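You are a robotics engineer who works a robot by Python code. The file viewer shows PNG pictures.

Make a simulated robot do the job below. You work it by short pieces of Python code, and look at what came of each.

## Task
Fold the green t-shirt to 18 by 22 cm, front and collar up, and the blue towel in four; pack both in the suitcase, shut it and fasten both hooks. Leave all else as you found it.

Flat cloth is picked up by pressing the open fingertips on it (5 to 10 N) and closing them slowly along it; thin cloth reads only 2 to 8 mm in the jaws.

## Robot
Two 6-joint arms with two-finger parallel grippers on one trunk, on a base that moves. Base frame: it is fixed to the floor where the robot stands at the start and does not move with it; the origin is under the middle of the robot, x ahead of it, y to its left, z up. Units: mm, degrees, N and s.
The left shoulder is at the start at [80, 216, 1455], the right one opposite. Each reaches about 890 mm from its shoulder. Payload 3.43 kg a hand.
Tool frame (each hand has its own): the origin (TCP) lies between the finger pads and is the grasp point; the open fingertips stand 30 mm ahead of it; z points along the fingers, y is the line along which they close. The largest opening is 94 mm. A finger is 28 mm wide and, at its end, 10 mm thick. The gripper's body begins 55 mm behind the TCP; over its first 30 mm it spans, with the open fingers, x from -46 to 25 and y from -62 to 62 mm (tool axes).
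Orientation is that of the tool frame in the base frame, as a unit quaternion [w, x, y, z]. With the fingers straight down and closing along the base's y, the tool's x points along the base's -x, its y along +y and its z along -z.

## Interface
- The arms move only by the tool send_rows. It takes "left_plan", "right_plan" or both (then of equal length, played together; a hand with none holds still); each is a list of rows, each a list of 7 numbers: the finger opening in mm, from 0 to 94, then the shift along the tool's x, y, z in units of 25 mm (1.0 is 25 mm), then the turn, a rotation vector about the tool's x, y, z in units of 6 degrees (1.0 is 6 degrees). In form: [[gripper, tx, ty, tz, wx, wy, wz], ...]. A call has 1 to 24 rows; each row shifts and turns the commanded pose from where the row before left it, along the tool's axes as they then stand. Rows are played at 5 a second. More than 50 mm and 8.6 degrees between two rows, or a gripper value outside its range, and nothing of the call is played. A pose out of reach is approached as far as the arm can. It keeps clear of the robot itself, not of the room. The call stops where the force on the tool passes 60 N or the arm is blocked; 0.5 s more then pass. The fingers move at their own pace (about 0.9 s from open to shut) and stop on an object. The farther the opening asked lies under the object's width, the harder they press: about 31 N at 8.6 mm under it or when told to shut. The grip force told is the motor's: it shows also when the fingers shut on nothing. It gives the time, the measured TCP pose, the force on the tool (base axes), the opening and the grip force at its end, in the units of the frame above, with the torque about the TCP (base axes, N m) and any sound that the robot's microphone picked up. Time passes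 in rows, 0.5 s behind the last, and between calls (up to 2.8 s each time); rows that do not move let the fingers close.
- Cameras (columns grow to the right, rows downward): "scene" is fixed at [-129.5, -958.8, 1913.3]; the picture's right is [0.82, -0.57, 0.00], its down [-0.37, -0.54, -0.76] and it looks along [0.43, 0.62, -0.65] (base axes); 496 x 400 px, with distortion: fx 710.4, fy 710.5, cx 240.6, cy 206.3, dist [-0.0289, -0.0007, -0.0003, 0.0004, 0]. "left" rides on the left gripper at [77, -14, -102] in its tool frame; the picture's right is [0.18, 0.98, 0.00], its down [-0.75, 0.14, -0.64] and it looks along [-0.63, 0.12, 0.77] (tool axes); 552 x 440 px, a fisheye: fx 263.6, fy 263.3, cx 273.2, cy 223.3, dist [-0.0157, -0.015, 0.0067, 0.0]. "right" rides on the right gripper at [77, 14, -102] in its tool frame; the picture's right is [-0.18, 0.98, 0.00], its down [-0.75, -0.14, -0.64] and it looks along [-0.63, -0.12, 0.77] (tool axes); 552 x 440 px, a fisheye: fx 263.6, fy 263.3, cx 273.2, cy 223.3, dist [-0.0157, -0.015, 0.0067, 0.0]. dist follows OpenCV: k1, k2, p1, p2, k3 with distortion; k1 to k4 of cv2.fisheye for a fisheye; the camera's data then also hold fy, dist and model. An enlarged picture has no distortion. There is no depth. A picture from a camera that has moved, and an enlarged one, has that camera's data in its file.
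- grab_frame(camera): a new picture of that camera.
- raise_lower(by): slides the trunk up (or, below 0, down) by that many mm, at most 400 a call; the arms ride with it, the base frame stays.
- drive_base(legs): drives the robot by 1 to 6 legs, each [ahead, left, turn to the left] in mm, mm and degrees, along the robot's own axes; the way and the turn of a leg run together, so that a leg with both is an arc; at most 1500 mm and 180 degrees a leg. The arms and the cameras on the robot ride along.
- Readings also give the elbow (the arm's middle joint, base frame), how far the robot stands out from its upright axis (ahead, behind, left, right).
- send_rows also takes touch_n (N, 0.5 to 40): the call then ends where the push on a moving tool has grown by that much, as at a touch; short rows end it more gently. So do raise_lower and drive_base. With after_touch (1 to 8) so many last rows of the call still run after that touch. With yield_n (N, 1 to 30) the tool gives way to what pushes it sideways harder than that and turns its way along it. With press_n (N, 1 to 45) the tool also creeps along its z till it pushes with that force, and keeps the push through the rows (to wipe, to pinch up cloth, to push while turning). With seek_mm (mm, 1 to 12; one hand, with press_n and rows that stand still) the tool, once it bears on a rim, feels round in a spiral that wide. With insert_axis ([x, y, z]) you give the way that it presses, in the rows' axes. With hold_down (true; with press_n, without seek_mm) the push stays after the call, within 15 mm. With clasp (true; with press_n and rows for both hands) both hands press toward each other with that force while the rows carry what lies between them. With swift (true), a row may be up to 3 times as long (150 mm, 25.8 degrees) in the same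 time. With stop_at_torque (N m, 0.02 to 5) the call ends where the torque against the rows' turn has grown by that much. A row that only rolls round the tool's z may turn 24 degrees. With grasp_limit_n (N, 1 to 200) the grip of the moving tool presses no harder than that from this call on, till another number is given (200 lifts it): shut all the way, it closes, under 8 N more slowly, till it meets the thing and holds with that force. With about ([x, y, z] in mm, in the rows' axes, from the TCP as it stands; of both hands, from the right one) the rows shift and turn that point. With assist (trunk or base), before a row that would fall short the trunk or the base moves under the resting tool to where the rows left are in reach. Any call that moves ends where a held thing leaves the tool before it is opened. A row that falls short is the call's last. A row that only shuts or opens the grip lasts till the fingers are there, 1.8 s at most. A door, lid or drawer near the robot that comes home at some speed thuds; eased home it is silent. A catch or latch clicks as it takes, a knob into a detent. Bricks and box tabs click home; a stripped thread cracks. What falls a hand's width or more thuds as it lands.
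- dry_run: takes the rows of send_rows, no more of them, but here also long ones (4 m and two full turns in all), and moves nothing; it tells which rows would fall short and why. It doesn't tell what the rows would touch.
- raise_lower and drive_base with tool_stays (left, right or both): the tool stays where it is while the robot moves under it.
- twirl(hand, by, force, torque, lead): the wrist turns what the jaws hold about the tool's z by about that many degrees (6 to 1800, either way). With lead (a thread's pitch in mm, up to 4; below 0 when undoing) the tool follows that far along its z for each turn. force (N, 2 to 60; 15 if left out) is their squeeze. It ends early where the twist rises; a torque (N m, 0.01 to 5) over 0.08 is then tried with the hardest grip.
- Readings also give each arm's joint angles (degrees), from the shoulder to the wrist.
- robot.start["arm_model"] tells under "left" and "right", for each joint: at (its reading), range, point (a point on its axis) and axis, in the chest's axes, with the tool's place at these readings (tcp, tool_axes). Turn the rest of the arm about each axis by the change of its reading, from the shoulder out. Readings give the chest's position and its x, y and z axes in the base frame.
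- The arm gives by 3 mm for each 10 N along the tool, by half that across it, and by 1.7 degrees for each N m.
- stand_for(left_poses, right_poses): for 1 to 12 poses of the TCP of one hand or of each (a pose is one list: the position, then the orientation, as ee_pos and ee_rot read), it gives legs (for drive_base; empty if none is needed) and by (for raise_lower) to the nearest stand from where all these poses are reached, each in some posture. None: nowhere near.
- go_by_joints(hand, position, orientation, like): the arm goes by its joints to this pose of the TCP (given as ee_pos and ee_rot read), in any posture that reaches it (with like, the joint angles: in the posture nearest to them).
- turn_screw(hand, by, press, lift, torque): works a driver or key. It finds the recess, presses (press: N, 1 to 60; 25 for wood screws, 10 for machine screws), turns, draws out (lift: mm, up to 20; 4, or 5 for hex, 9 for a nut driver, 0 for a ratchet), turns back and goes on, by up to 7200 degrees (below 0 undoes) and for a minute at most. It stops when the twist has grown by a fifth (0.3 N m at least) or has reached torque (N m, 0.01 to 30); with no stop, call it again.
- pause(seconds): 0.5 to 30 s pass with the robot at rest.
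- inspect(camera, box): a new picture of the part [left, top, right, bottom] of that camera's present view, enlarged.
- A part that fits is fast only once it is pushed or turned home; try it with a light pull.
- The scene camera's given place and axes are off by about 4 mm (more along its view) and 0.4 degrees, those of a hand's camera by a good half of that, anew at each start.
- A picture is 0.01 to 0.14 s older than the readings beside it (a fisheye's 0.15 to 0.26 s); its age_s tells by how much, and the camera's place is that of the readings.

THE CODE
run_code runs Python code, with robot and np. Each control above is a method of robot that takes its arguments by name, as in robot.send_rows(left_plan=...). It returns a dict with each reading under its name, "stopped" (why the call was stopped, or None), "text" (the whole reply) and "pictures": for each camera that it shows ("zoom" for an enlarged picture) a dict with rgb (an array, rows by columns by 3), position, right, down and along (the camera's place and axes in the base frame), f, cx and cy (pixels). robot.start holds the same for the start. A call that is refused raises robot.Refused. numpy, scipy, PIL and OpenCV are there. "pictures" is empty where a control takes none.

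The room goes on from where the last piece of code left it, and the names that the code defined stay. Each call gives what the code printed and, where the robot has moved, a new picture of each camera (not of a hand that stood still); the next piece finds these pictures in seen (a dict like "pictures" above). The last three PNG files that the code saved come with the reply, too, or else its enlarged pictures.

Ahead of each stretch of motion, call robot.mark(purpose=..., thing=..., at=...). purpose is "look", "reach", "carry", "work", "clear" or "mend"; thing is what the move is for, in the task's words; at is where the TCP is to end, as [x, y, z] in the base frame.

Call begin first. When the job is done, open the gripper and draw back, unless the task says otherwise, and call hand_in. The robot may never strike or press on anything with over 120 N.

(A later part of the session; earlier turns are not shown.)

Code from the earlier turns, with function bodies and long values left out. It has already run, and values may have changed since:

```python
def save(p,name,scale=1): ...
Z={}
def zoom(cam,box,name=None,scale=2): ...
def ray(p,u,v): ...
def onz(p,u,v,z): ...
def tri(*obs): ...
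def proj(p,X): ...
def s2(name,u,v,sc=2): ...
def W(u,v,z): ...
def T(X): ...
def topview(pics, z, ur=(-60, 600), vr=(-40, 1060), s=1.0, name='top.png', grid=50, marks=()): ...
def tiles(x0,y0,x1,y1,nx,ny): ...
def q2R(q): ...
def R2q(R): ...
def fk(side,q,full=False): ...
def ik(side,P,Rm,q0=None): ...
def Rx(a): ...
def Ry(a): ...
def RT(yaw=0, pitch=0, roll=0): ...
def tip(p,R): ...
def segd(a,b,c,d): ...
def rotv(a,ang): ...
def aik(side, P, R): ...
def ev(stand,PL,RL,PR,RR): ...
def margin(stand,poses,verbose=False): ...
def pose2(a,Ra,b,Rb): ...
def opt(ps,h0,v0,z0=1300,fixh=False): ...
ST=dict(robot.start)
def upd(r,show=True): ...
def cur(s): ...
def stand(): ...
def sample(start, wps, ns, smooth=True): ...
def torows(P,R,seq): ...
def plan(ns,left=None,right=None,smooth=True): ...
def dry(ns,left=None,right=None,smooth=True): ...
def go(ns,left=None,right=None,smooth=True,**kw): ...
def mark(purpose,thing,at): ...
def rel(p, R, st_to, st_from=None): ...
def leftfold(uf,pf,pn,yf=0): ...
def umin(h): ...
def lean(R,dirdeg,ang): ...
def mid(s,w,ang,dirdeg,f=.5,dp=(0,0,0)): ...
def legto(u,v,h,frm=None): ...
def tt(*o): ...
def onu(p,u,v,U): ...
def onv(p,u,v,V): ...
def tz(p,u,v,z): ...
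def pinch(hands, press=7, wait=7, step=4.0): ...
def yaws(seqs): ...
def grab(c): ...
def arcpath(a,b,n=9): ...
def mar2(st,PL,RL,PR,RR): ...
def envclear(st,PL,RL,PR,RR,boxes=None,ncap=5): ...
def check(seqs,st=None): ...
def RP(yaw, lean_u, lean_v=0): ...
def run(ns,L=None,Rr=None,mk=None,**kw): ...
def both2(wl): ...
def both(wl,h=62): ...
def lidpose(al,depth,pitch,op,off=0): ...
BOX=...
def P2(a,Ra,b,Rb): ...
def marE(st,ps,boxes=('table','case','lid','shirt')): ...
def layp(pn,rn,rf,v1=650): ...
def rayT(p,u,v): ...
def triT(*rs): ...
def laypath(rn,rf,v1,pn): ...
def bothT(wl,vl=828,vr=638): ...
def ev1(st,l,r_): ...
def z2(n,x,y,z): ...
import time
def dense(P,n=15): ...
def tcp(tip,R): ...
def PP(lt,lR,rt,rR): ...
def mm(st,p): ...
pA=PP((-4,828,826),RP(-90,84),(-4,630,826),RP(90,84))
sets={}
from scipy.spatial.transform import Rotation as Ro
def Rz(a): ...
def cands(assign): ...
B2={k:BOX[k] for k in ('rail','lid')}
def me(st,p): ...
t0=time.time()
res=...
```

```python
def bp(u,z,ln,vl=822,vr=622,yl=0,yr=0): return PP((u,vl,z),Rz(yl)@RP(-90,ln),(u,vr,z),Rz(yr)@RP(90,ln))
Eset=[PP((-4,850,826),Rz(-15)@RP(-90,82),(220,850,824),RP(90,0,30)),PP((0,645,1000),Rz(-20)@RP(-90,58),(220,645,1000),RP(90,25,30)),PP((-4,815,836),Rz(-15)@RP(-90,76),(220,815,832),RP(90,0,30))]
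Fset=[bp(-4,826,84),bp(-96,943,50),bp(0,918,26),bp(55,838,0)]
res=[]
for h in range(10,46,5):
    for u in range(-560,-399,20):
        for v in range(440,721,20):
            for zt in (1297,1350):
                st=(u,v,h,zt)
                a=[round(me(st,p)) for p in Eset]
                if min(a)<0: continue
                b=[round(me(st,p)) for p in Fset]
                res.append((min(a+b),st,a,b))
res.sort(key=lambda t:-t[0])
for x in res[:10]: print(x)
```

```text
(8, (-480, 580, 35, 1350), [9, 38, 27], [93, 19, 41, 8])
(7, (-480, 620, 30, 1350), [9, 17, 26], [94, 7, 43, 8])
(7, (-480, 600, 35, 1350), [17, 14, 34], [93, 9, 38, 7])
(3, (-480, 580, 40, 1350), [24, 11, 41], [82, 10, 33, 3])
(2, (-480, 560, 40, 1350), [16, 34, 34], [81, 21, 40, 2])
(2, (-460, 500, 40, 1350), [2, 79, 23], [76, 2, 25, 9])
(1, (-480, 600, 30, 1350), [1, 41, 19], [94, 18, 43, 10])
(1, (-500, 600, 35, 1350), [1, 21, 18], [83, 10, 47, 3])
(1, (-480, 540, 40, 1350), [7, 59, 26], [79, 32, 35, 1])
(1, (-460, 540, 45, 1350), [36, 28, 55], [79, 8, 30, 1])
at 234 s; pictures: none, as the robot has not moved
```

```python
Es=[[PP((-4,850,826),Rz(y)@RP(-90,82),(220,850,824),RP(90,0,lv)) for y in (0,-15) for lv in (25,35)],
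    [PP((0,645,1000),Rz(y)@RP(-90,ln),(220,645,1000),RP(90,25,30)) for y in (-15,-25) for ln in (45,60)],
    [PP((-4,815,836),Rz(y)@RP(-90,76),(220,815,832),RP(90,0,lv)) for y in (0,-15) for lv in (25,35)],
    [bp(-4,826,84,815,618)],[bp(-96,943,l,815,618) for l in (45,55,65)],[bp(0,918,l,815,618) for l in (20,30,40)],[bp(55,838,l,815,618) for l in (0,6)],[bp(88,848,l,815,618) for l in (0,8)]]
res=[]
for h in range(20,46,5):
    for u in range(-520,-419,15):
        for v in range(500,681,20):
            for zt in (1270,1297,1325,1350):
                st=(u,v,h,zt); a=[]
                for c in Es:
                    b=max((me(st,p),i) for i,p in enumerate(c)); a.append((round(b[0]),b[1]))
                    if b[0]<-3: break
                res.append((min(x[0] for x in a),st,a))
res.sort(key=lambda t:-t[0])
for x in res[:10]: print(x)
```

```text
(18, (-460, 540, 40, 1350), [(24, 3), (71, 3), (43, 3), (86, 0), (18, 0), (45, 2), (25, 1), (22, 1)])
(15, (-460, 520, 40, 1350), [(15, 3), (75, 3), (34, 3), (81, 0), (15, 0), (57, 2), (25, 1), (20, 1)])
(13, (-460, 560, 35, 1350), [(17, 3), (72, 3), (36, 3), (72, 0), (13, 0), (47, 2), (26, 1), (29, 1)])
(11, (-490, 620, 35, 1350), [(17, 3), (16, 3), (33, 3), (87, 0), (11, 1), (30, 2), (28, 1), (14, 1)])
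(10, (-505, 600, 35, 1325), [(10, 3), (44, 3), (26, 3), (91, 0), (14, 2), (31, 1), (12, 1), (11, 1)])
(10, (-505, 620, 35, 1325), [(18, 3), (21, 3), (33, 3), (91, 0), (17, 2), (22, 1), (12, 1), (10, 1)])
(10, (-490, 580, 35, 1325), [(15, 3), (60, 3), (32, 3), (91, 0), (10, 1), (32, 1), (11, 1), (16, 1)])
(10, (-490, 600, 35, 1350), [(10, 3), (39, 3), (26, 3), (88, 0), (21, 1), (39, 2), (28, 1), (15, 1)])
(9, (-505, 640, 30, 1325), [(9, 3), (27, 3), (24, 3), (91, 0), (20, 2), (28, 1), (13, 1), (19, 1)])
(9, (-490, 640, 30, 1350), [(9, 3), (20, 3), (24, 3), (91, 0), (11, 1), (36, 1), (29, 1), (31, 1)])
at 234 s; pictures: none, as the robot has not moved
```

```python
S1=(-487,592,35)
lay=[(222,1089,55),(185,1030,58),(120,960,64),(55,895,72),(15,853,79),(-4,827,84)]
for zt in (1297,1315,1335):
    st=S1+(zt,)
    print(zt,[round(me(st,bp(u,z,l,828,638))) for u,z,l in lay],[max((round(me(st,p)),i) for i,p in enumerate(c)) for c in Es])
pc=(cur('left')[0],cur('left')[1],cur('right')[0],cur('right')[1])
for t in np.linspace(0,1,6):
    s0=np.array(stand()); s1=np.array(S1+(1297,))
    print(round(me(tuple(s0+(s1-s0)*t),pc)),end=' ')
print(legto(*S1))
```

```text
1297 [70, 73, 69, 84, 84, 84] [(35, 3), (40, 3), (51, 3), (91, 0), (-20, 1), (7, 1), (-10, 1), (-5, 1)]
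1315 [81, 81, 81, 84, 84, 84] [(26, 3), (48, 3), (43, 3), (91, 0), (-5, 1), (18, 1), (3, 1), (8, 1)]
1335 [84, 84, 84, 84, 84, 84] [(17, 3), (48, 3), (34, 3), (91, 0), (11, 1), (31, 1), (17, 1), (22, 1)]
82 82 82 82 82 69 [50.38859253522703, -174.9306108597154, 34.1]
at 234 s; pictures: none, as the robot has not moved
```

```python
mark('mend','blue towel',[-34,638,830])
r=robot.drive_base(legs=[legto(*S1)],tool_stays='both'); upd(r)
print(stand())
```

```text
stopped: None | t 239.2
  left tip [ 223.2  823.8 1087.8] z [0.82, 0.0, -0.58] y [0.58, -0.01, 0.82] F [ 0.8  3.3 -0.8] op 7.0 gf 24.3
  right tip [ 221.3  634.3 1088.4] z [0.82, -0.0, -0.57] y [-0.57, 0.0, -0.82] F [-2.   2.7  1.3] op 6.0 gf 19.4
  stand [-488.4  591.9   35.  1296.9]
(np.float64(-488.42735565172075), np.float64(591.9420396044426), 35.0, 1296.9)
at 239 s; pictures: scene, left
```

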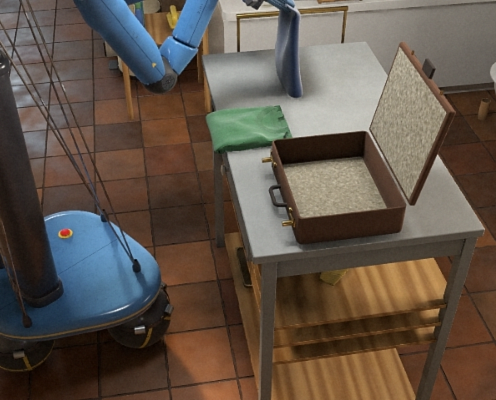

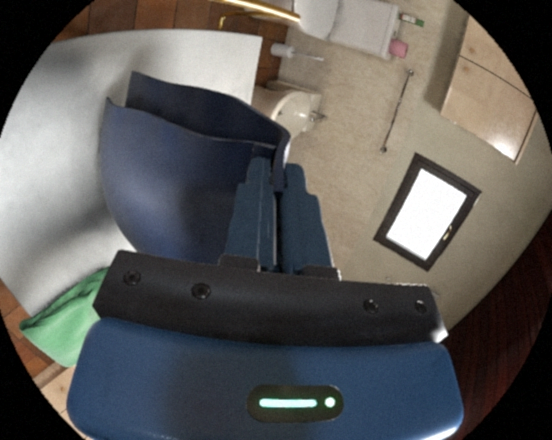

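```python
L,Rr=bothT([(185,1030,58,0),(120,960,64,0),(55,895,72,0),(3,845,80,0),(-6,828,84,0)],826,636)
r=run([2,3,3,2,2],L,Rr,('mend','blue towel'))
zoom('scene',[180,30,330,130],'tw2');zoom('left',[210,40,350,200],'twl')
topview([Z['tw2']],828,ur=(-100,320),vr=(560,920),s=2.0,name='/tmp/tv.png',grid=25)
```

```text
L short -118 wp 66 elb 933 | R short -203 wp 90 elb 933 | clear 93 env (49, 'right', 3, 'shirt', 8)
NOT RUN: left hand would fall short: row 12 (row 12: the arm can't take that pose from this posture; short by 5.0 mm and 2.0 degrees; another posture of the arm reaches the last pose; with assist the robot looks for a place from which the rows are in reach)
at 240 s; pictures: scene, tw2.png, twl.png, tv.png
```

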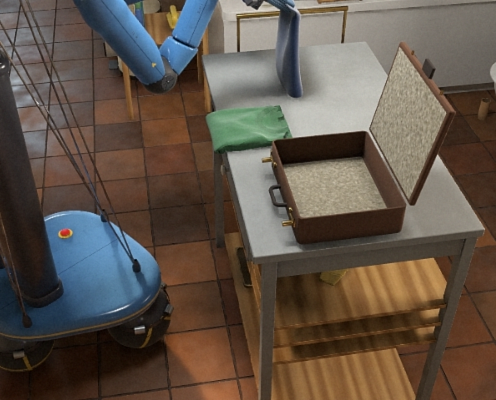

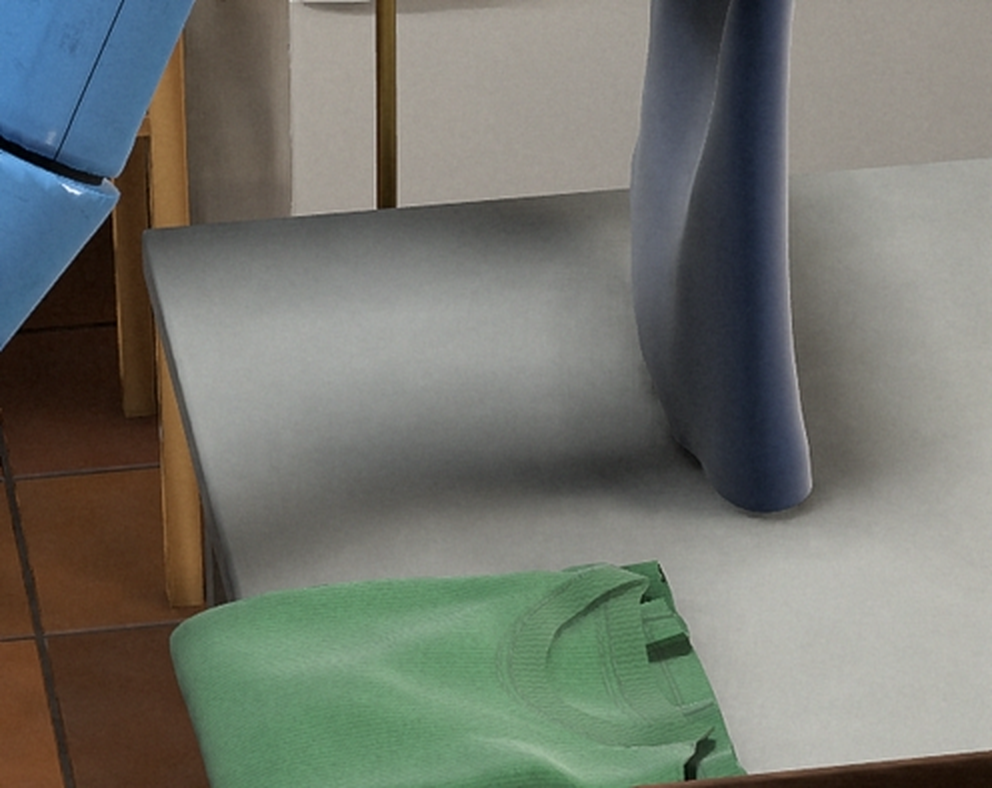

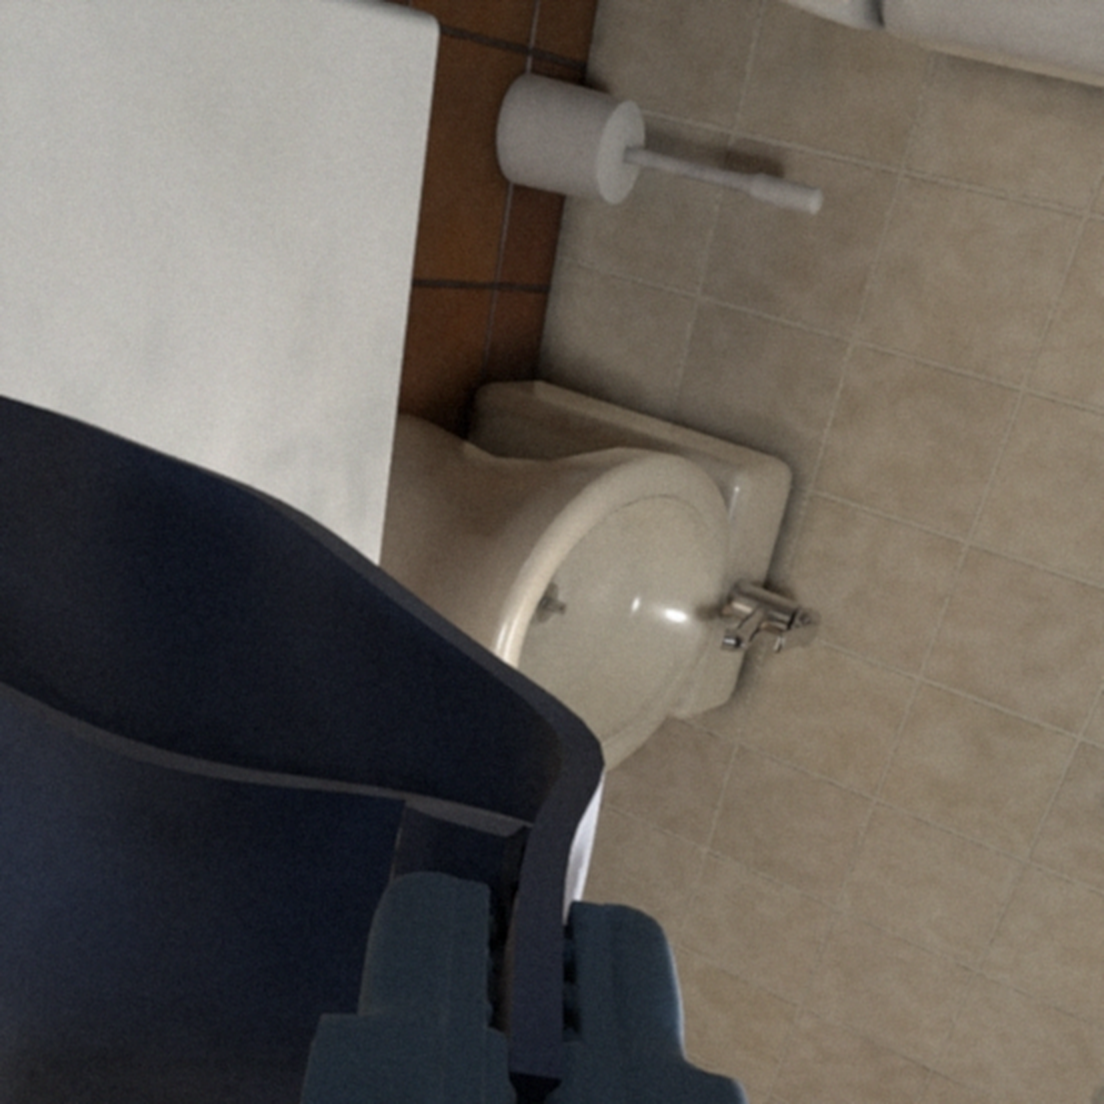

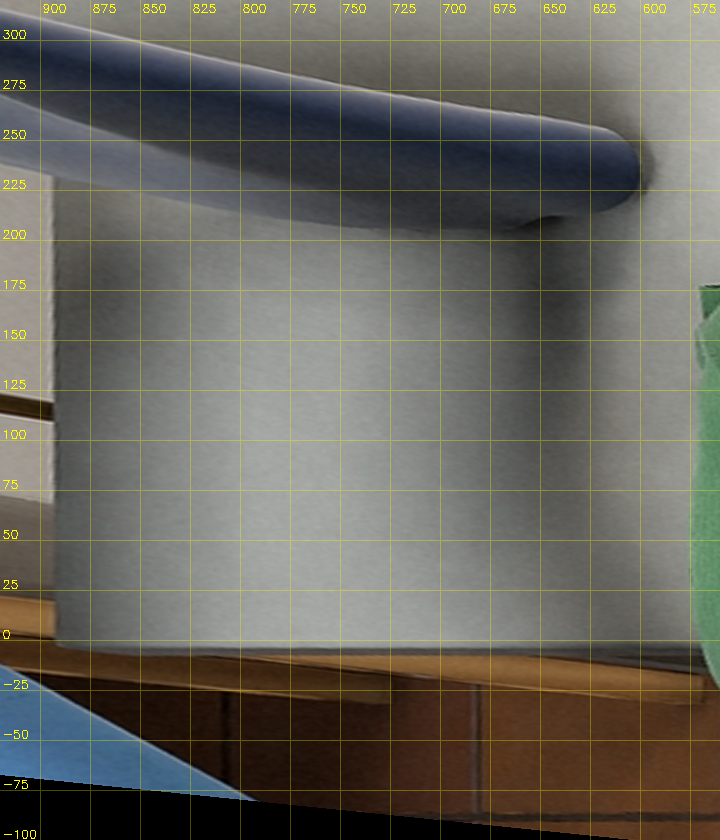

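```python
am=robot.start['arm_model']
print({k:type(v) for k,v in am.items()})
print(am['left'])
print([k for k in ST.keys()] if isinstance(ST,dict) else type(ST))
for k,v in ST.items():
    if 'joint' in k or 'chest' in k: print(k,v)
```

```text
{'left': <class 'dict'>, 'right': <class 'dict'>}
{'at': [-6.28, 19.57, 0.0, 92.39, 0.01, -111.95, 6.24], 'range': [[-107.0, 107.0], [-66.0, 124.0], [0.0, 0.0], [2.0, 147.0], [-164.0, 164.0], [-115.0, 115.0], [-172.0, 172.0]], 'point': [[79.7, 215.7, 102.1], [79.7, 215.7, 0.2], [115.9, 211.7, -102.2], [235.1, 198.6, -328.9], [342.5, 186.8, -325.2], [541.6, 164.9, -244.3], [541.6, 164.8, -314.3]], 'axis': [[-0.0002, 0.0, 1.0], [-0.1093, -0.994, 0.0], [0.0, 0.0, 0.0], [-0.1093, -0.994, 0.0], [-0.9218, 0.1014, -0.3742], [-0.1094, -0.994, 0.0002], [-0.0003, 0.0002, 1.0]], 'slides': [False, False, False, False, False, False, False], 'tcp': [541.7, 164.8, -449.3], 'tool_axes': [[-1.0, 0.0008, -0.0003], [0.0008, 1.0, -0.0002], [0.0003, -0.0002, -1.0]]}
['stopped', 'text', 'clock', 'left_ee_pos', 'left_ee_rot', 'left_force', 'left_torque', 'left_opening', 'left_gripper_force', 'left_joint angles', 'left_elbow', 'right_ee_pos', 'right_ee_rot', 'right_force', 'right_torque', 'right_opening', 'right_gripper_force', 'right_joint angles', 'right_elbow', 'trunk travel left (down, up)', 'robot x, y, heading', 'stands out', 'chest position', 'chest axes', 'pictures', 'arm_model', "left joints allow a turn about the tool's z of", "right joints allow a turn about the tool's z of", 'left_mean force', 'right_mean force', 'cut short', 'stopped in row 7 (right hand)']
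left_joint angles [-34.0, 47.6, 0.0, 75.8, 0.5, -68.7, -91.3]
right_joint angles [6.9, 22.1, 0.0, 125.5, -22.9, -95.6, -75.3]
chest position [331.2, 681.0, 1296.9]
chest axes [[0.9851, 0.1717, -0.0008], [-0.1717, 0.9851, 0.0], [0.0008, 0.0001, 1.0]]
left joints allow a turn about the tool's z of [90.0, -250.0]
right joints allow a turn about the tool's z of [250.0, -90.0]
at 240 s; pictures: none, as the robot has not moved
```

```python
from scipy.optimize import least_squares
def fk(side,q):
    m=am[side]; R=np.eye(3); t=np.zeros(3)
    for i in range(7):
        if i==2: continue
        ax=np.array(m['axis'][i]); ax=ax/np.linalg.norm(ax); p=np.array(m['point'][i])
        Ri=Ro.from_rotvec(ax*np.radians(q[i]-m['at'][i])).as_matrix()
        t=t+R@(p-Ri@p); R=R@Ri
    return R@np.array(m['tcp'])+t, R@np.array(m['tool_axes']).T
def tochest(st,P,R):
    Rh=Rz(st[2]); return Rh.T@(np.array(P)-np.array([st[0],st[1],st[3]])), Rh.T@R
def ik(side,st,P,R,q0):
    p,Rc=tochest(st,P,R); idx=[0,1,3,4,5,6]
    def f(x):
        q=np.zeros(7); q[idx]=x; a,b=fk(side,q)
        return np.r_[a-p,200*Ro.from_matrix(b@Rc.T).as_rotvec()]
    s=least_squares(f,np.array(q0)[idx]); q=np.zeros(7); q[idx]=s.x
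    return q,np.abs(s.fun).max()
for s in ('left','right'):
    print(s,np.round(ik(s,stand(),*cur(s),ST[s+'_joint angles'])[0],1),ST[s+'_joint angles'])
def course(side,wps,st=None,q0=None,n=4):
    st=st or stand(); q=np.array(ST[side+'_joint angles'] if q0 is None else q0,float)
    P0,R0=(cur(side) if q0 is None else (tcp(wps[0][0],wps[0][1]),wps[0][1]))
    for w in wps:
        P1,R1=tcp(w[0],w[1]),w[1]; dv=Ro.from_matrix(R0.T@R1).as_rotvec()
        for t in np.linspace(0,1,n+1)[1:]:
            q,e=ik(side,st,P0+(P1-P0)*t,R0@Ro.from_rotvec(dv*t).as_matrix(),q)
        print('  ',side,np.round(w[0]),np.round(q[[0,1,3,4,5,6]]),'err %.1f'%e if e>.5 else '')
        P0,R0=P1,R1
    return q
for ln in (84,74,66):
    L,Rr=bothT([(120,960,58,0),(55,895,(58+ln)/2,0),(3,845,ln-2,0),(-6,828,ln,0)],826,636)
    print(ln); course('left',L)
course('right',Rr)
```

```text
left [-34.1  47.6   0.   75.7   0.5 -68.6 -91.3] [-34.0, 47.6, 0.0, 75.8, 0.5, -68.7, -91.3]
right [  7.1  22.    0.  125.6 -22.9 -95.6 -75.3] [6.9, 22.1, 0.0, 125.5, -22.9, -95.6, -75.3]
84
   left [120 826 960] [-34.  22.  95.   1. -59. -91.] 
   left [ 55 826 895] [-33.   4.  99.   3. -32. -93.] 
   left [  3 826 845] [ -33.   -5.   92.   24.   -5. -114.] 
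   left [ -6 826 828] [ -33.   -6.   88.  131.   -3. -222.] 
74
   left [120 826 960] [-34.  22.  95.   1. -59. -91.] 
   left [ 55 826 895] [-33.   6. 100.   2. -40. -93.] 
   left [  3 826 845] [-33.  -5.  99.   5. -22. -96.] 
   left [ -6 826 828] [-33.  -6.  96.   8. -16. -98.] 
66
   left [120 826 960] [-34.  22.  95.   1. -59. -91.] 
   left [ 55 826 895] [-33.   7. 101.   2. -46. -92.] 
   left [  3 826 845] [-33.  -3. 102.   3. -35. -93.] 
   left [ -6 826 828] [-33.  -5. 100.   4. -29. -94.] 
   right [120 636 960] [ -3.  -6. 131. -33. -76. -58.] 
   right [ 55 636 895] [-15. -19. 127. -47. -67. -37.] 
   right [  3 636 845] [-27. -25. 121. -59. -68. -18.] 
   right [ -6 636 828] [-31. -26. 117. -64. -68. -11.]
at 240 s; pictures: none, as the robot has not moved
```

```python
L,Rr=bothT([(185,1030,56,0),(120,960,60,0),(55,895,66,0),(3,845,72,0),(-5,827,75,0)],826,636)
r=run([2,3,3,2,2],L,Rr,('mend','blue towel'))
zoom('scene',[180,30,330,130],'tw2');zoom('left',[210,40,350,200],'twl')
topview([Z['tw2']],828,ur=(-100,320),vr=(560,920),s=2.0,name='/tmp/tv.png',grid=25)
```

```text
L short -116 wp 67 elb 933 | R short -234 wp 91 elb 933 | clear 93 env (54, 'right', 3, 'shirt', 8)
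stopped: None | t 242.9
  left tip [ -5.8 825.6 827.6] z [0.97, 0.0, -0.26] y [0.26, 0.0, 0.97] F [4.2 4.  3.2] op 7.0 gf 24.1
  right tip [ -5.8 635.9 828. ] z [0.97, 0.0, -0.26] y [-0.26, -0.0, -0.97] F [-2.4  0.7  4.5] op 6.0 gf 19.6
  stand [-488.5  592.    35.  1296.9]
   {"left joints allow a turn about the tool's z of": [70.0, -270.0], "right joints allow a turn about the tool's z of": [170.0, -170.0]}
  # left joints allow a turn about the tool's z of: [70.0, -270.0]
  # right joints allow a turn about the tool's z of: [170.0, -170.0]
at 243 s; pictures: scene, right, left, tw2.png, twl.png, tv.png
```

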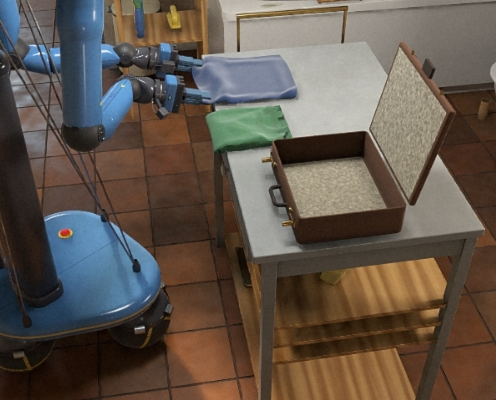

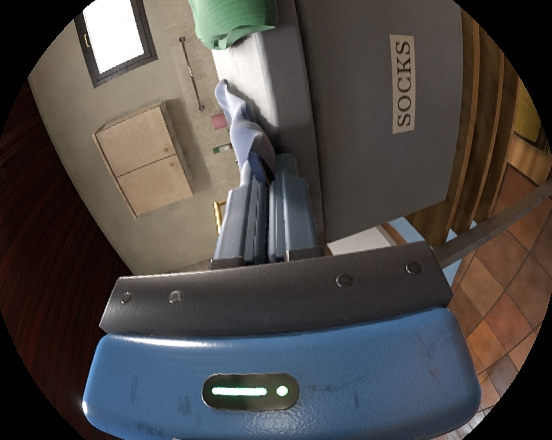

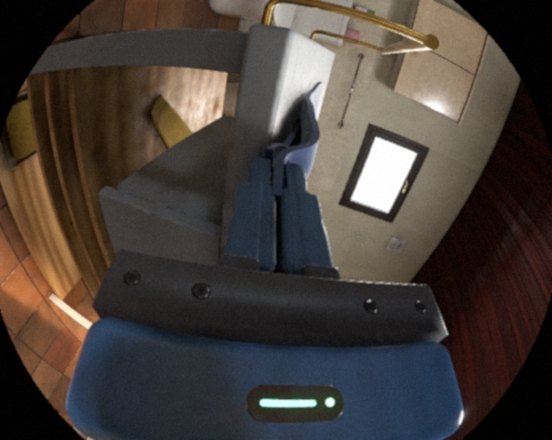

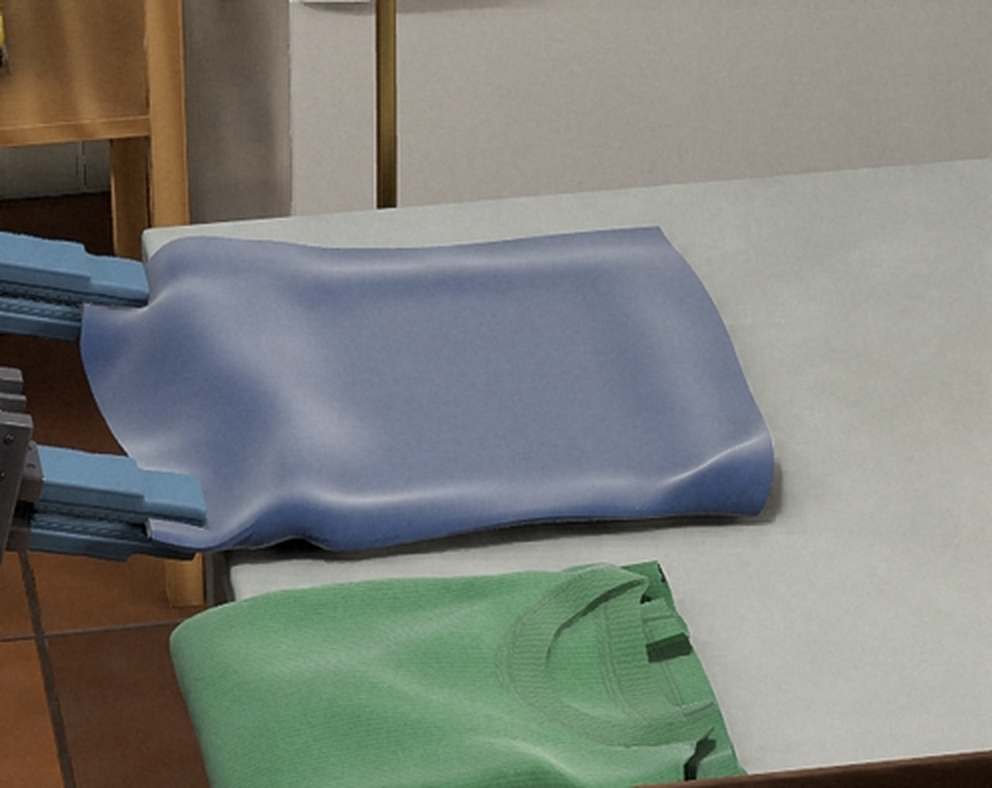

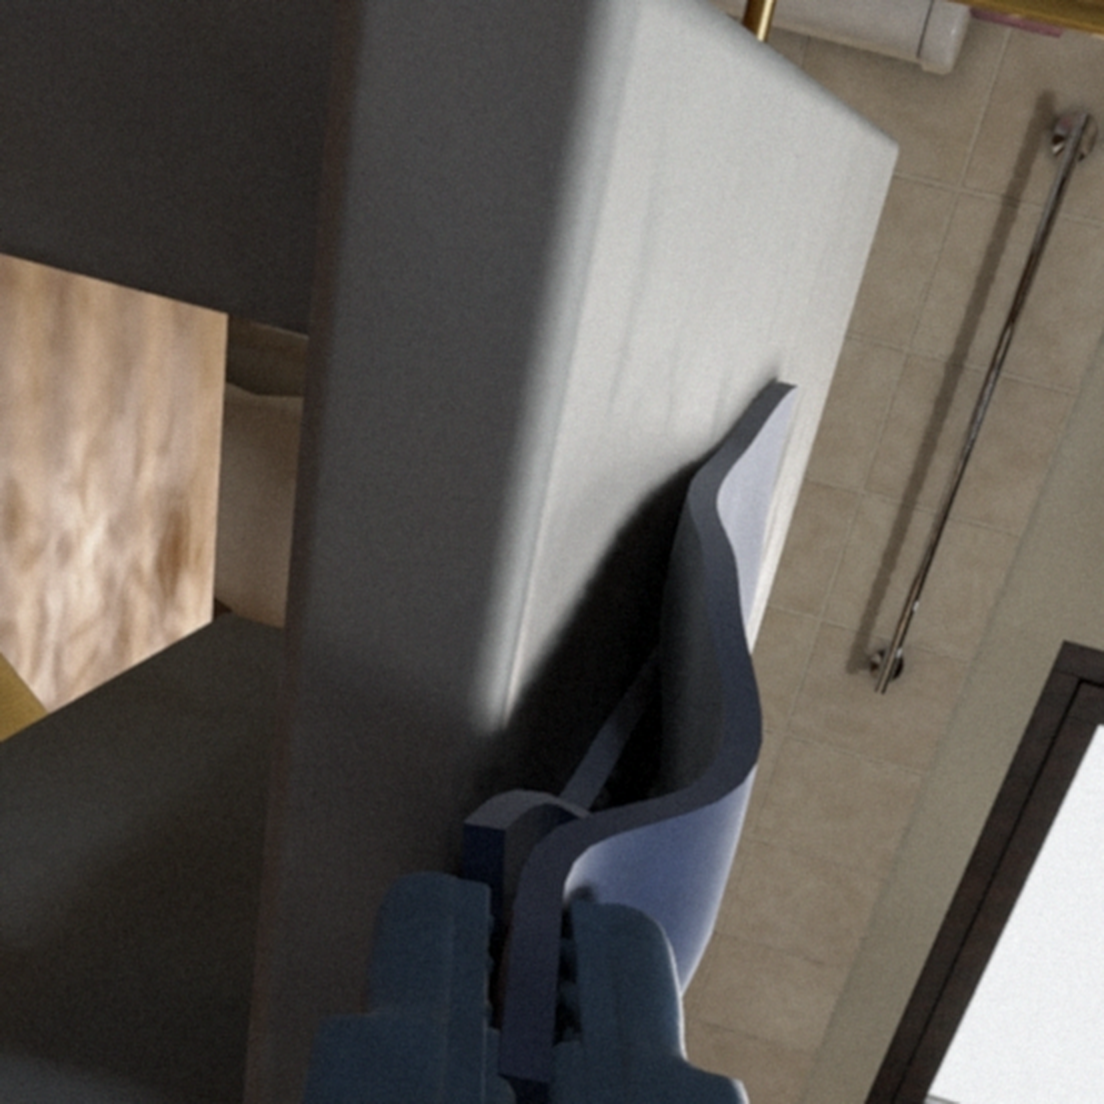

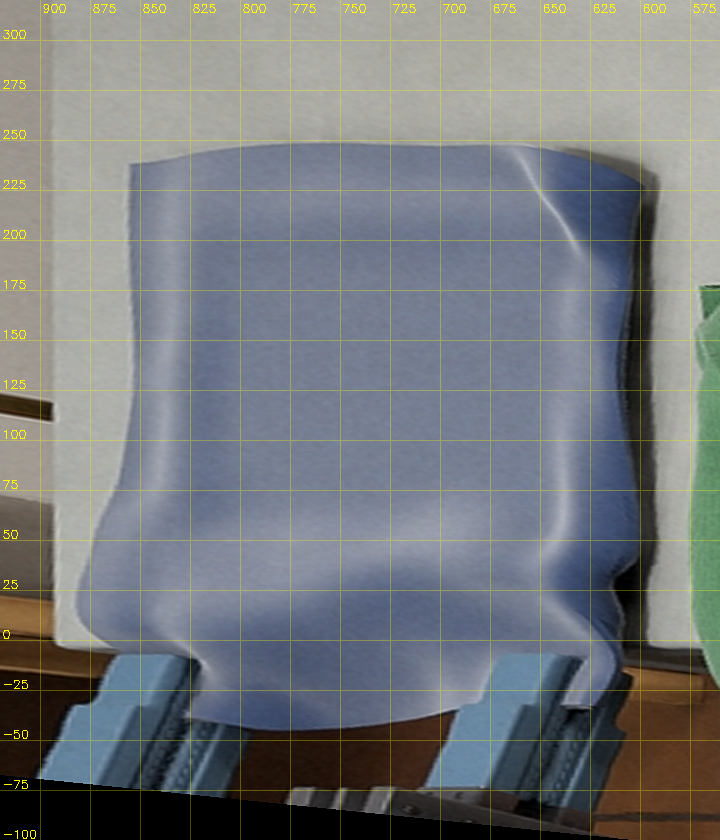

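```python
for z in (821,823,825): print(z,'lower',z2('twl',590,780,z),z2('twl',640,695,z),z2('twl',655,668,z),'upper',z2('twl',700,478,z),z2('twl',740,430,z),z2('twl',783,384,z))
print('far corner',tt(s2('twl',795,387),s2('tw2',660,227)))
print('table edge',z2('twl',512,680,820),z2('twl',600,100,820),z2('tw2',143,235,820))
zoom('left',[255,70,335,170],'c1'); zoom('scene',[255,45,315,105],'c2'); zoom('right',[200,70,300,190],'c3')
```

```text
821 lower [ 73.9 820.6 821. ] [116.3 821.8 821. ] [130.8 822.7 821. ] upper [125.5 856.  821. ] [179.6 856.6 821. ] [269.9 855.8 821. ]
823 lower [ 57.8 826.8 823. ] [ 97.  827.9 823. ] [110.4 828.7 823. ] upper [105.5 859.5 823. ] [155.5 860.1 823. ] [238.9 859.3 823. ]
825 lower [ 41.7 832.9 825. ] [ 77.6 834.  825. ] [ 90.  834.7 825. ] upper [ 85.4 863.  825. ] [131.3 863.5 825. ] [207.9 862.8 825. ]
far corner (array([239.8, 859.1, 825.5]), [0.4, 0.4])
table edge [  1.6 855.9 820. ] [ -6.9 901.5 820. ] [ -1.9 901.4 820. ]
at 243 s; pictures: c1.png, c2.png, c3.png
```

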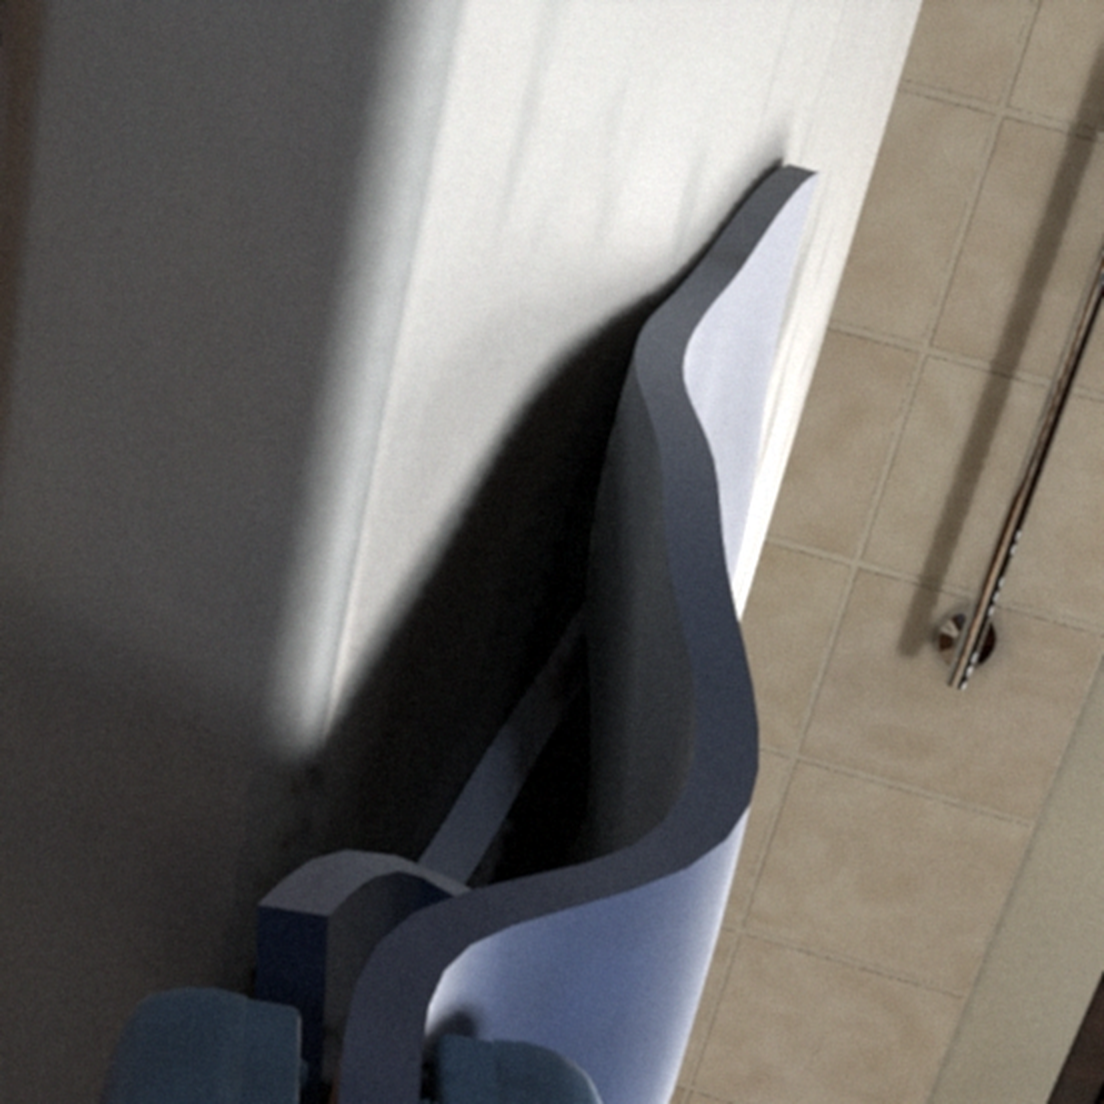

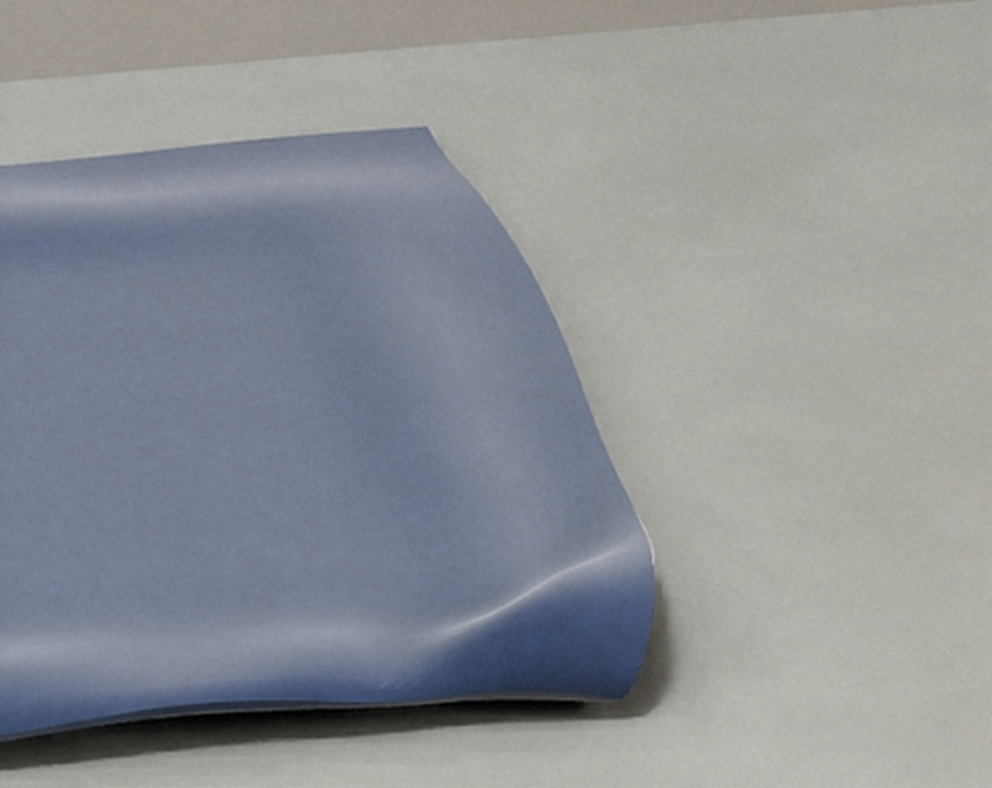

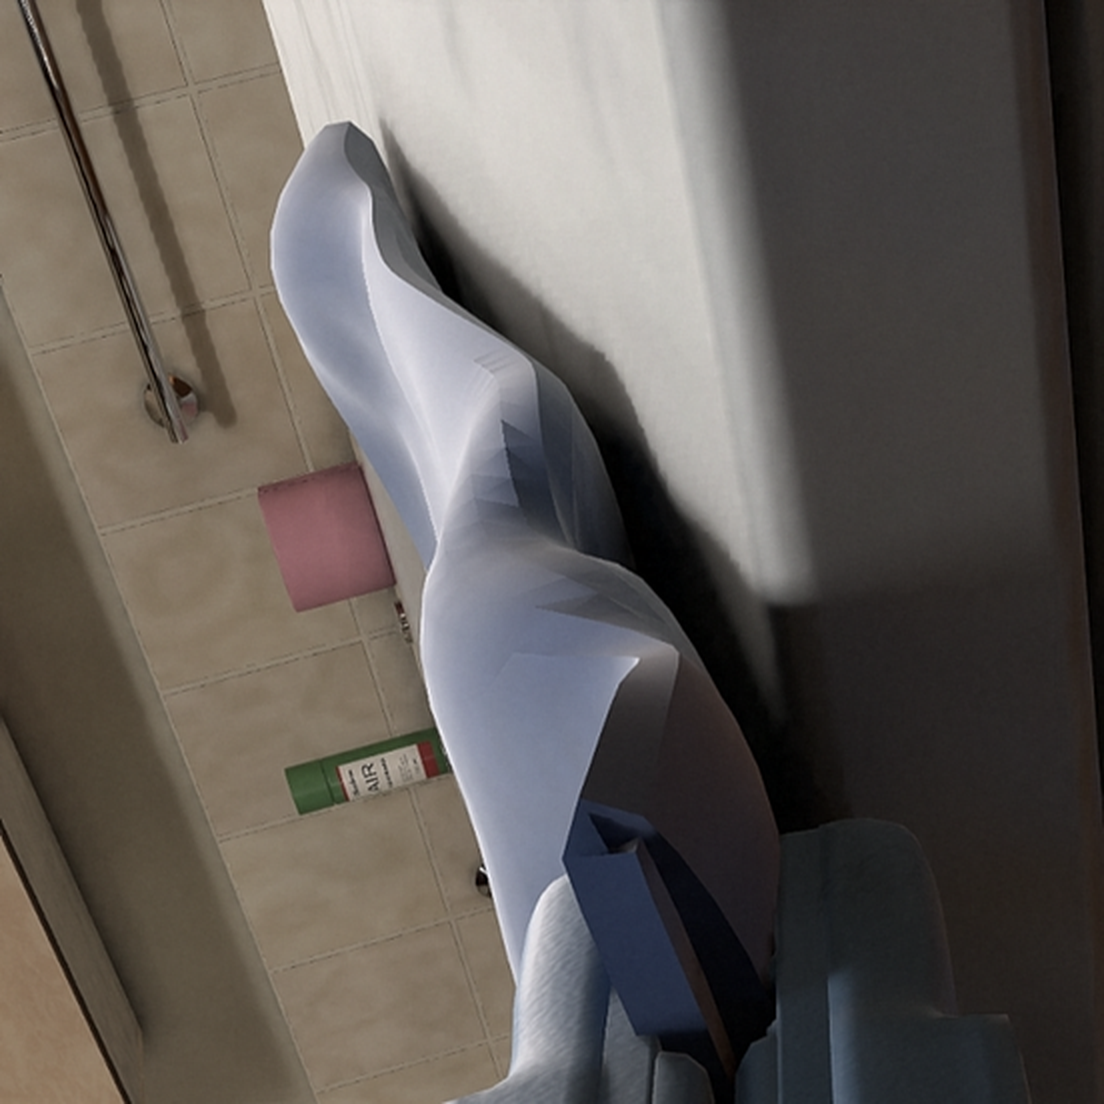

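```python
zoom('scene',[200,85,255,120],'c2'); zoom('right',[215,85,285,165],'c3'); zoom('right',[175,0,295,70],'c4')
```

```text
at 243 s; pictures: c2.png, c3.png, c4.png
```

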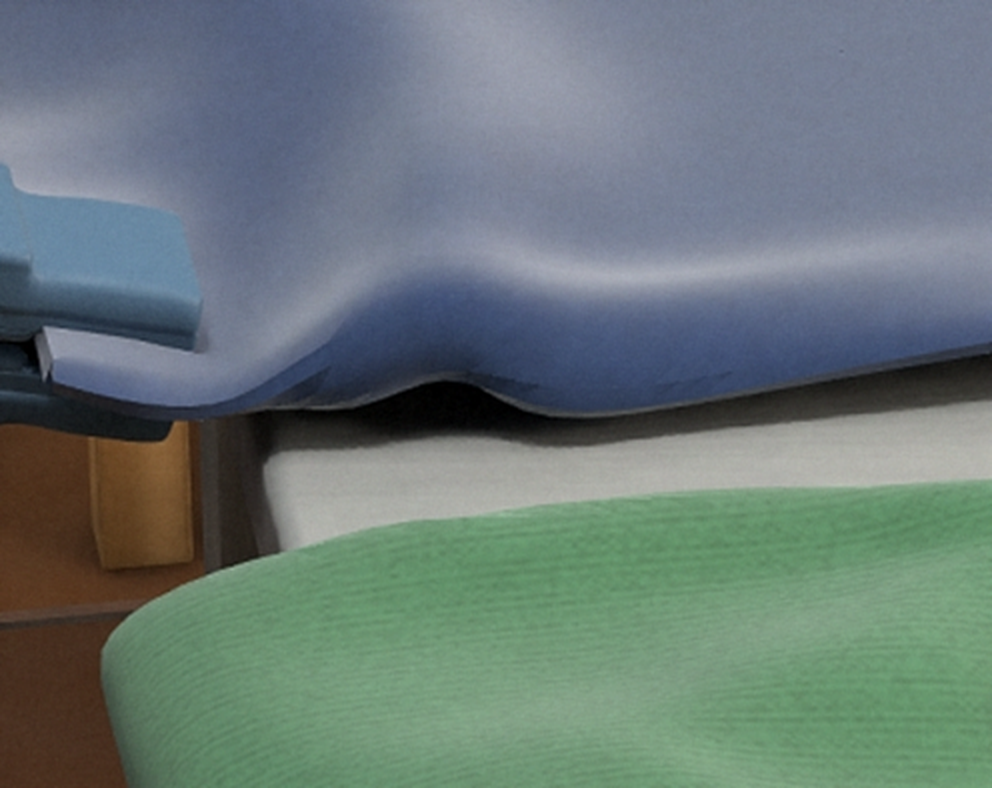

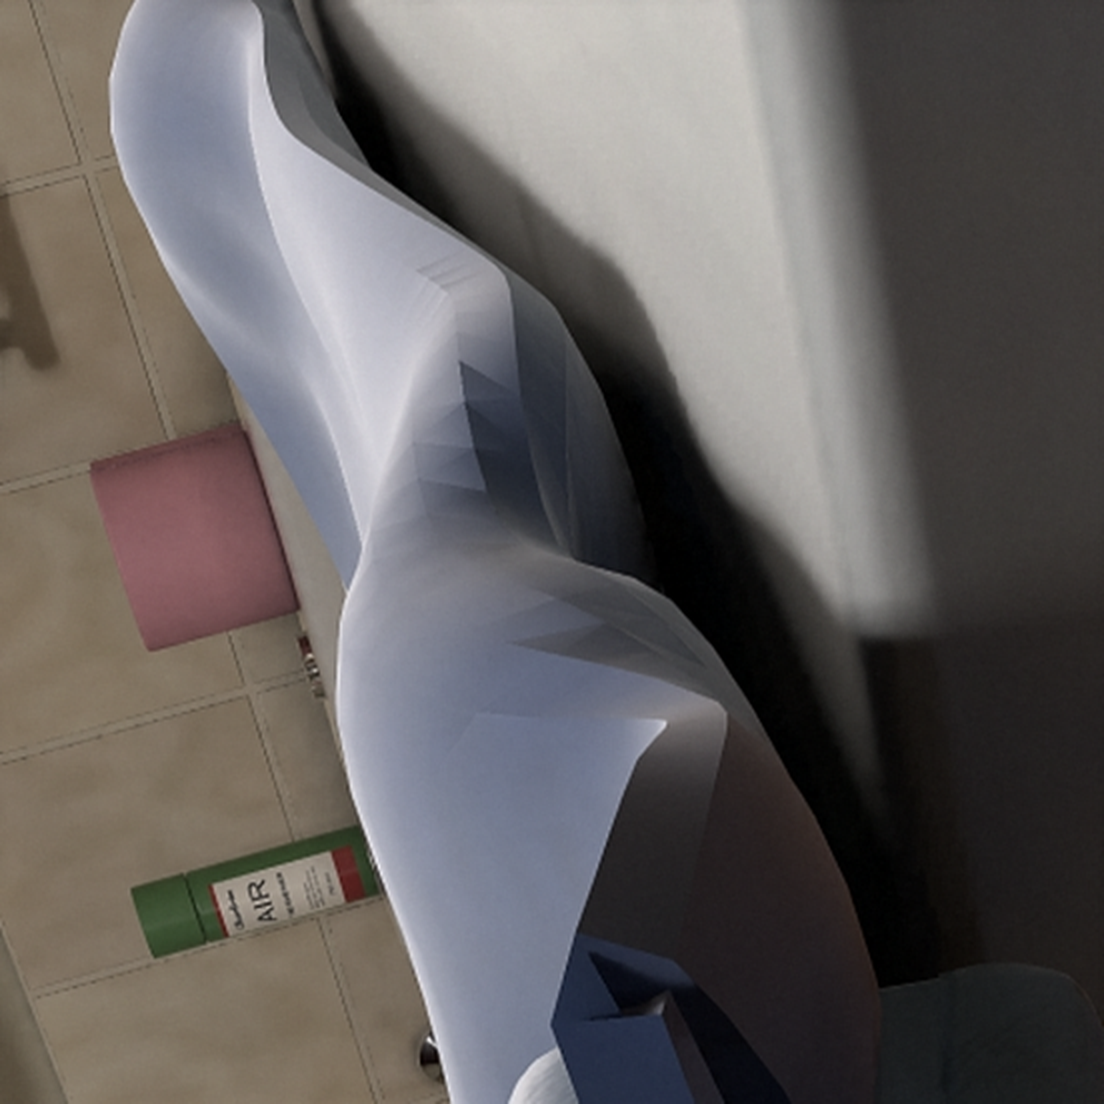

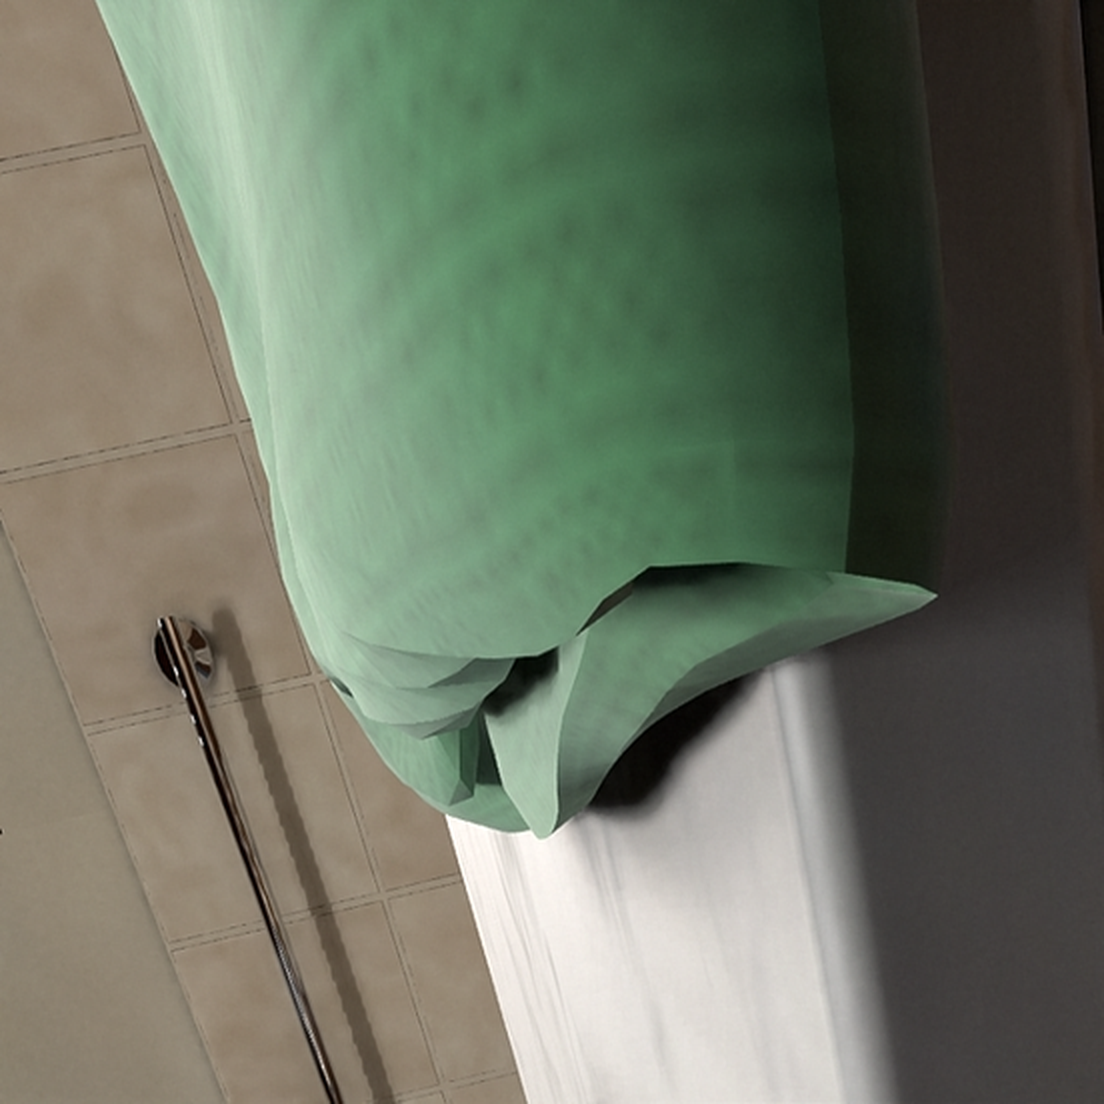

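```python
A=lambda *x: np.array(x,float)
L=[(A(-6,826,826),RP(-90,75),30),(A(-7,828,824),RP(-90,75),52),(A(-8,838,824),RP(-90,75),52),(A(-8,848,824),RP(-90,75),52),(A(-8,848,824),RP(-90,75),52),(A(-8,848,824),RP(-90,75),52)]
Rr=[(A(-6,636,827),RP(90,75),30),(A(-30,636,830),RP(90,75),52),(A(-66,640,850),RP(90,72),52),(A(-30,680,925),RP(90,50,4),48),(A(90,765,935),RP(90,24,10),46),(A(203,842,885),RP(90,0,16),44)]
course('right',Rr)
top=[(A(-5,800,905),Rz(-10)@RP(-90,70),0),(A(-2,700,1010),Rz(-25)@RP(-90,66),0),(A(0,605,1046),Rz(-35)@RP(-90,66),0)]
topR=[(A(182,800,905),RP(90,5,20),0),(A(184,700,1010),RP(90,20,28),0),(A(186,605,1046),RP(90,32,34),0)]
course('left',top); course('right',topR)
for l,r_ in zip(top,topR): print(ev1(stand(),l,r_), round(me(stand(),PP(l[0],l[1],r_[0],r_[1]))))
r=run([1,2,2,4,4,4],L,Rr,('mend','blue towel','right'))
zoom('scene',[180,30,330,130],'tw2');zoom('left',[190,40,370,220],'twl');zoom('right',[170,40,370,240],'twr')
```

```text
right [ -6. 636. 827.] [-34. -26. 110. -76. -69.   0.] 
   right [-30. 636. 830.] [-41. -27. 112. -76. -75.   2.] 
   right [-66. 640. 850.] [-52. -28. 118. -72. -87.  -1.] 
   right [-30. 680. 925.] [-32. -16. 138. -43. -93. -35.] 
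   right [ 90. 765. 935.] [  -7.   16.  116.   -9. -108.  -51.] 
   right [203. 842. 885.] [  3.  44.  62.  14. -97. -55.] 
   left [ -5. 800. 905.] [ -31.   -4.  110.   22.  -39. -112.] 
   left [  -2.  700. 1010.] [ -39.    6.  121.   21.  -65. -108.] 
   left [   0.  605. 1046.] [ -48.   14.  119.   21.  -70. -107.] 
   right [182. 800. 905.] [   6.   33.   84.   15. -102.  -55.] 
   right [ 184.  700. 1010.] [  16.   26.  114.   19. -109.  -55.] 
   right [ 186.  605. 1046.] [  30.   19.  127.   26. -106.  -58.] 
L short -234 wp 39 yaw -31 elb 933 R short -128 wp 102 yaw -6 elb 1014 clr 119 44
L short -284 wp 65 yaw -39 elb 941 R short -249 wp 109 yaw -16 elb 987 clr 89 15
L short -273 wp 70 yaw -48 elb 954 R short -312 wp 106 yaw -30 elb 967 clr 66 30
L short -166 wp 14 elb 933 | R short -62 wp 108 elb 933 | clear 94 env (64, 'right', 2, 'shirt', 1)
stopped: None | t 247.4
  left tip [ -6.7 847.8 823.5] z [0.97, -0.0, -0.26] y [0.26, -0.01, 0.97] F [2.8 4.  3. ] op 52.3 gf 0.0
  right tip [204.5 840.5 883.9] z [-0.0, 0.28, -0.96] y [-1.0, 0.01, 0.0] F [-2.5  1.7  1.6] op 43.9 gf 0.0
  stand [-488.5  592.    35.  1296.9]
   {"left joints allow a turn about the tool's z of": [60.0, -290.0], "right joints allow a turn about the tool's z of": [220.0, -110.0]}
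  # left joints allow a turn about the tool's z of: [60.0, -290.0]
  # right joints allow a turn about the tool's z of: [220.0, -110.0]
at 247 s; pictures: scene, right, left, tw2.png, twl.png, twr.png
```

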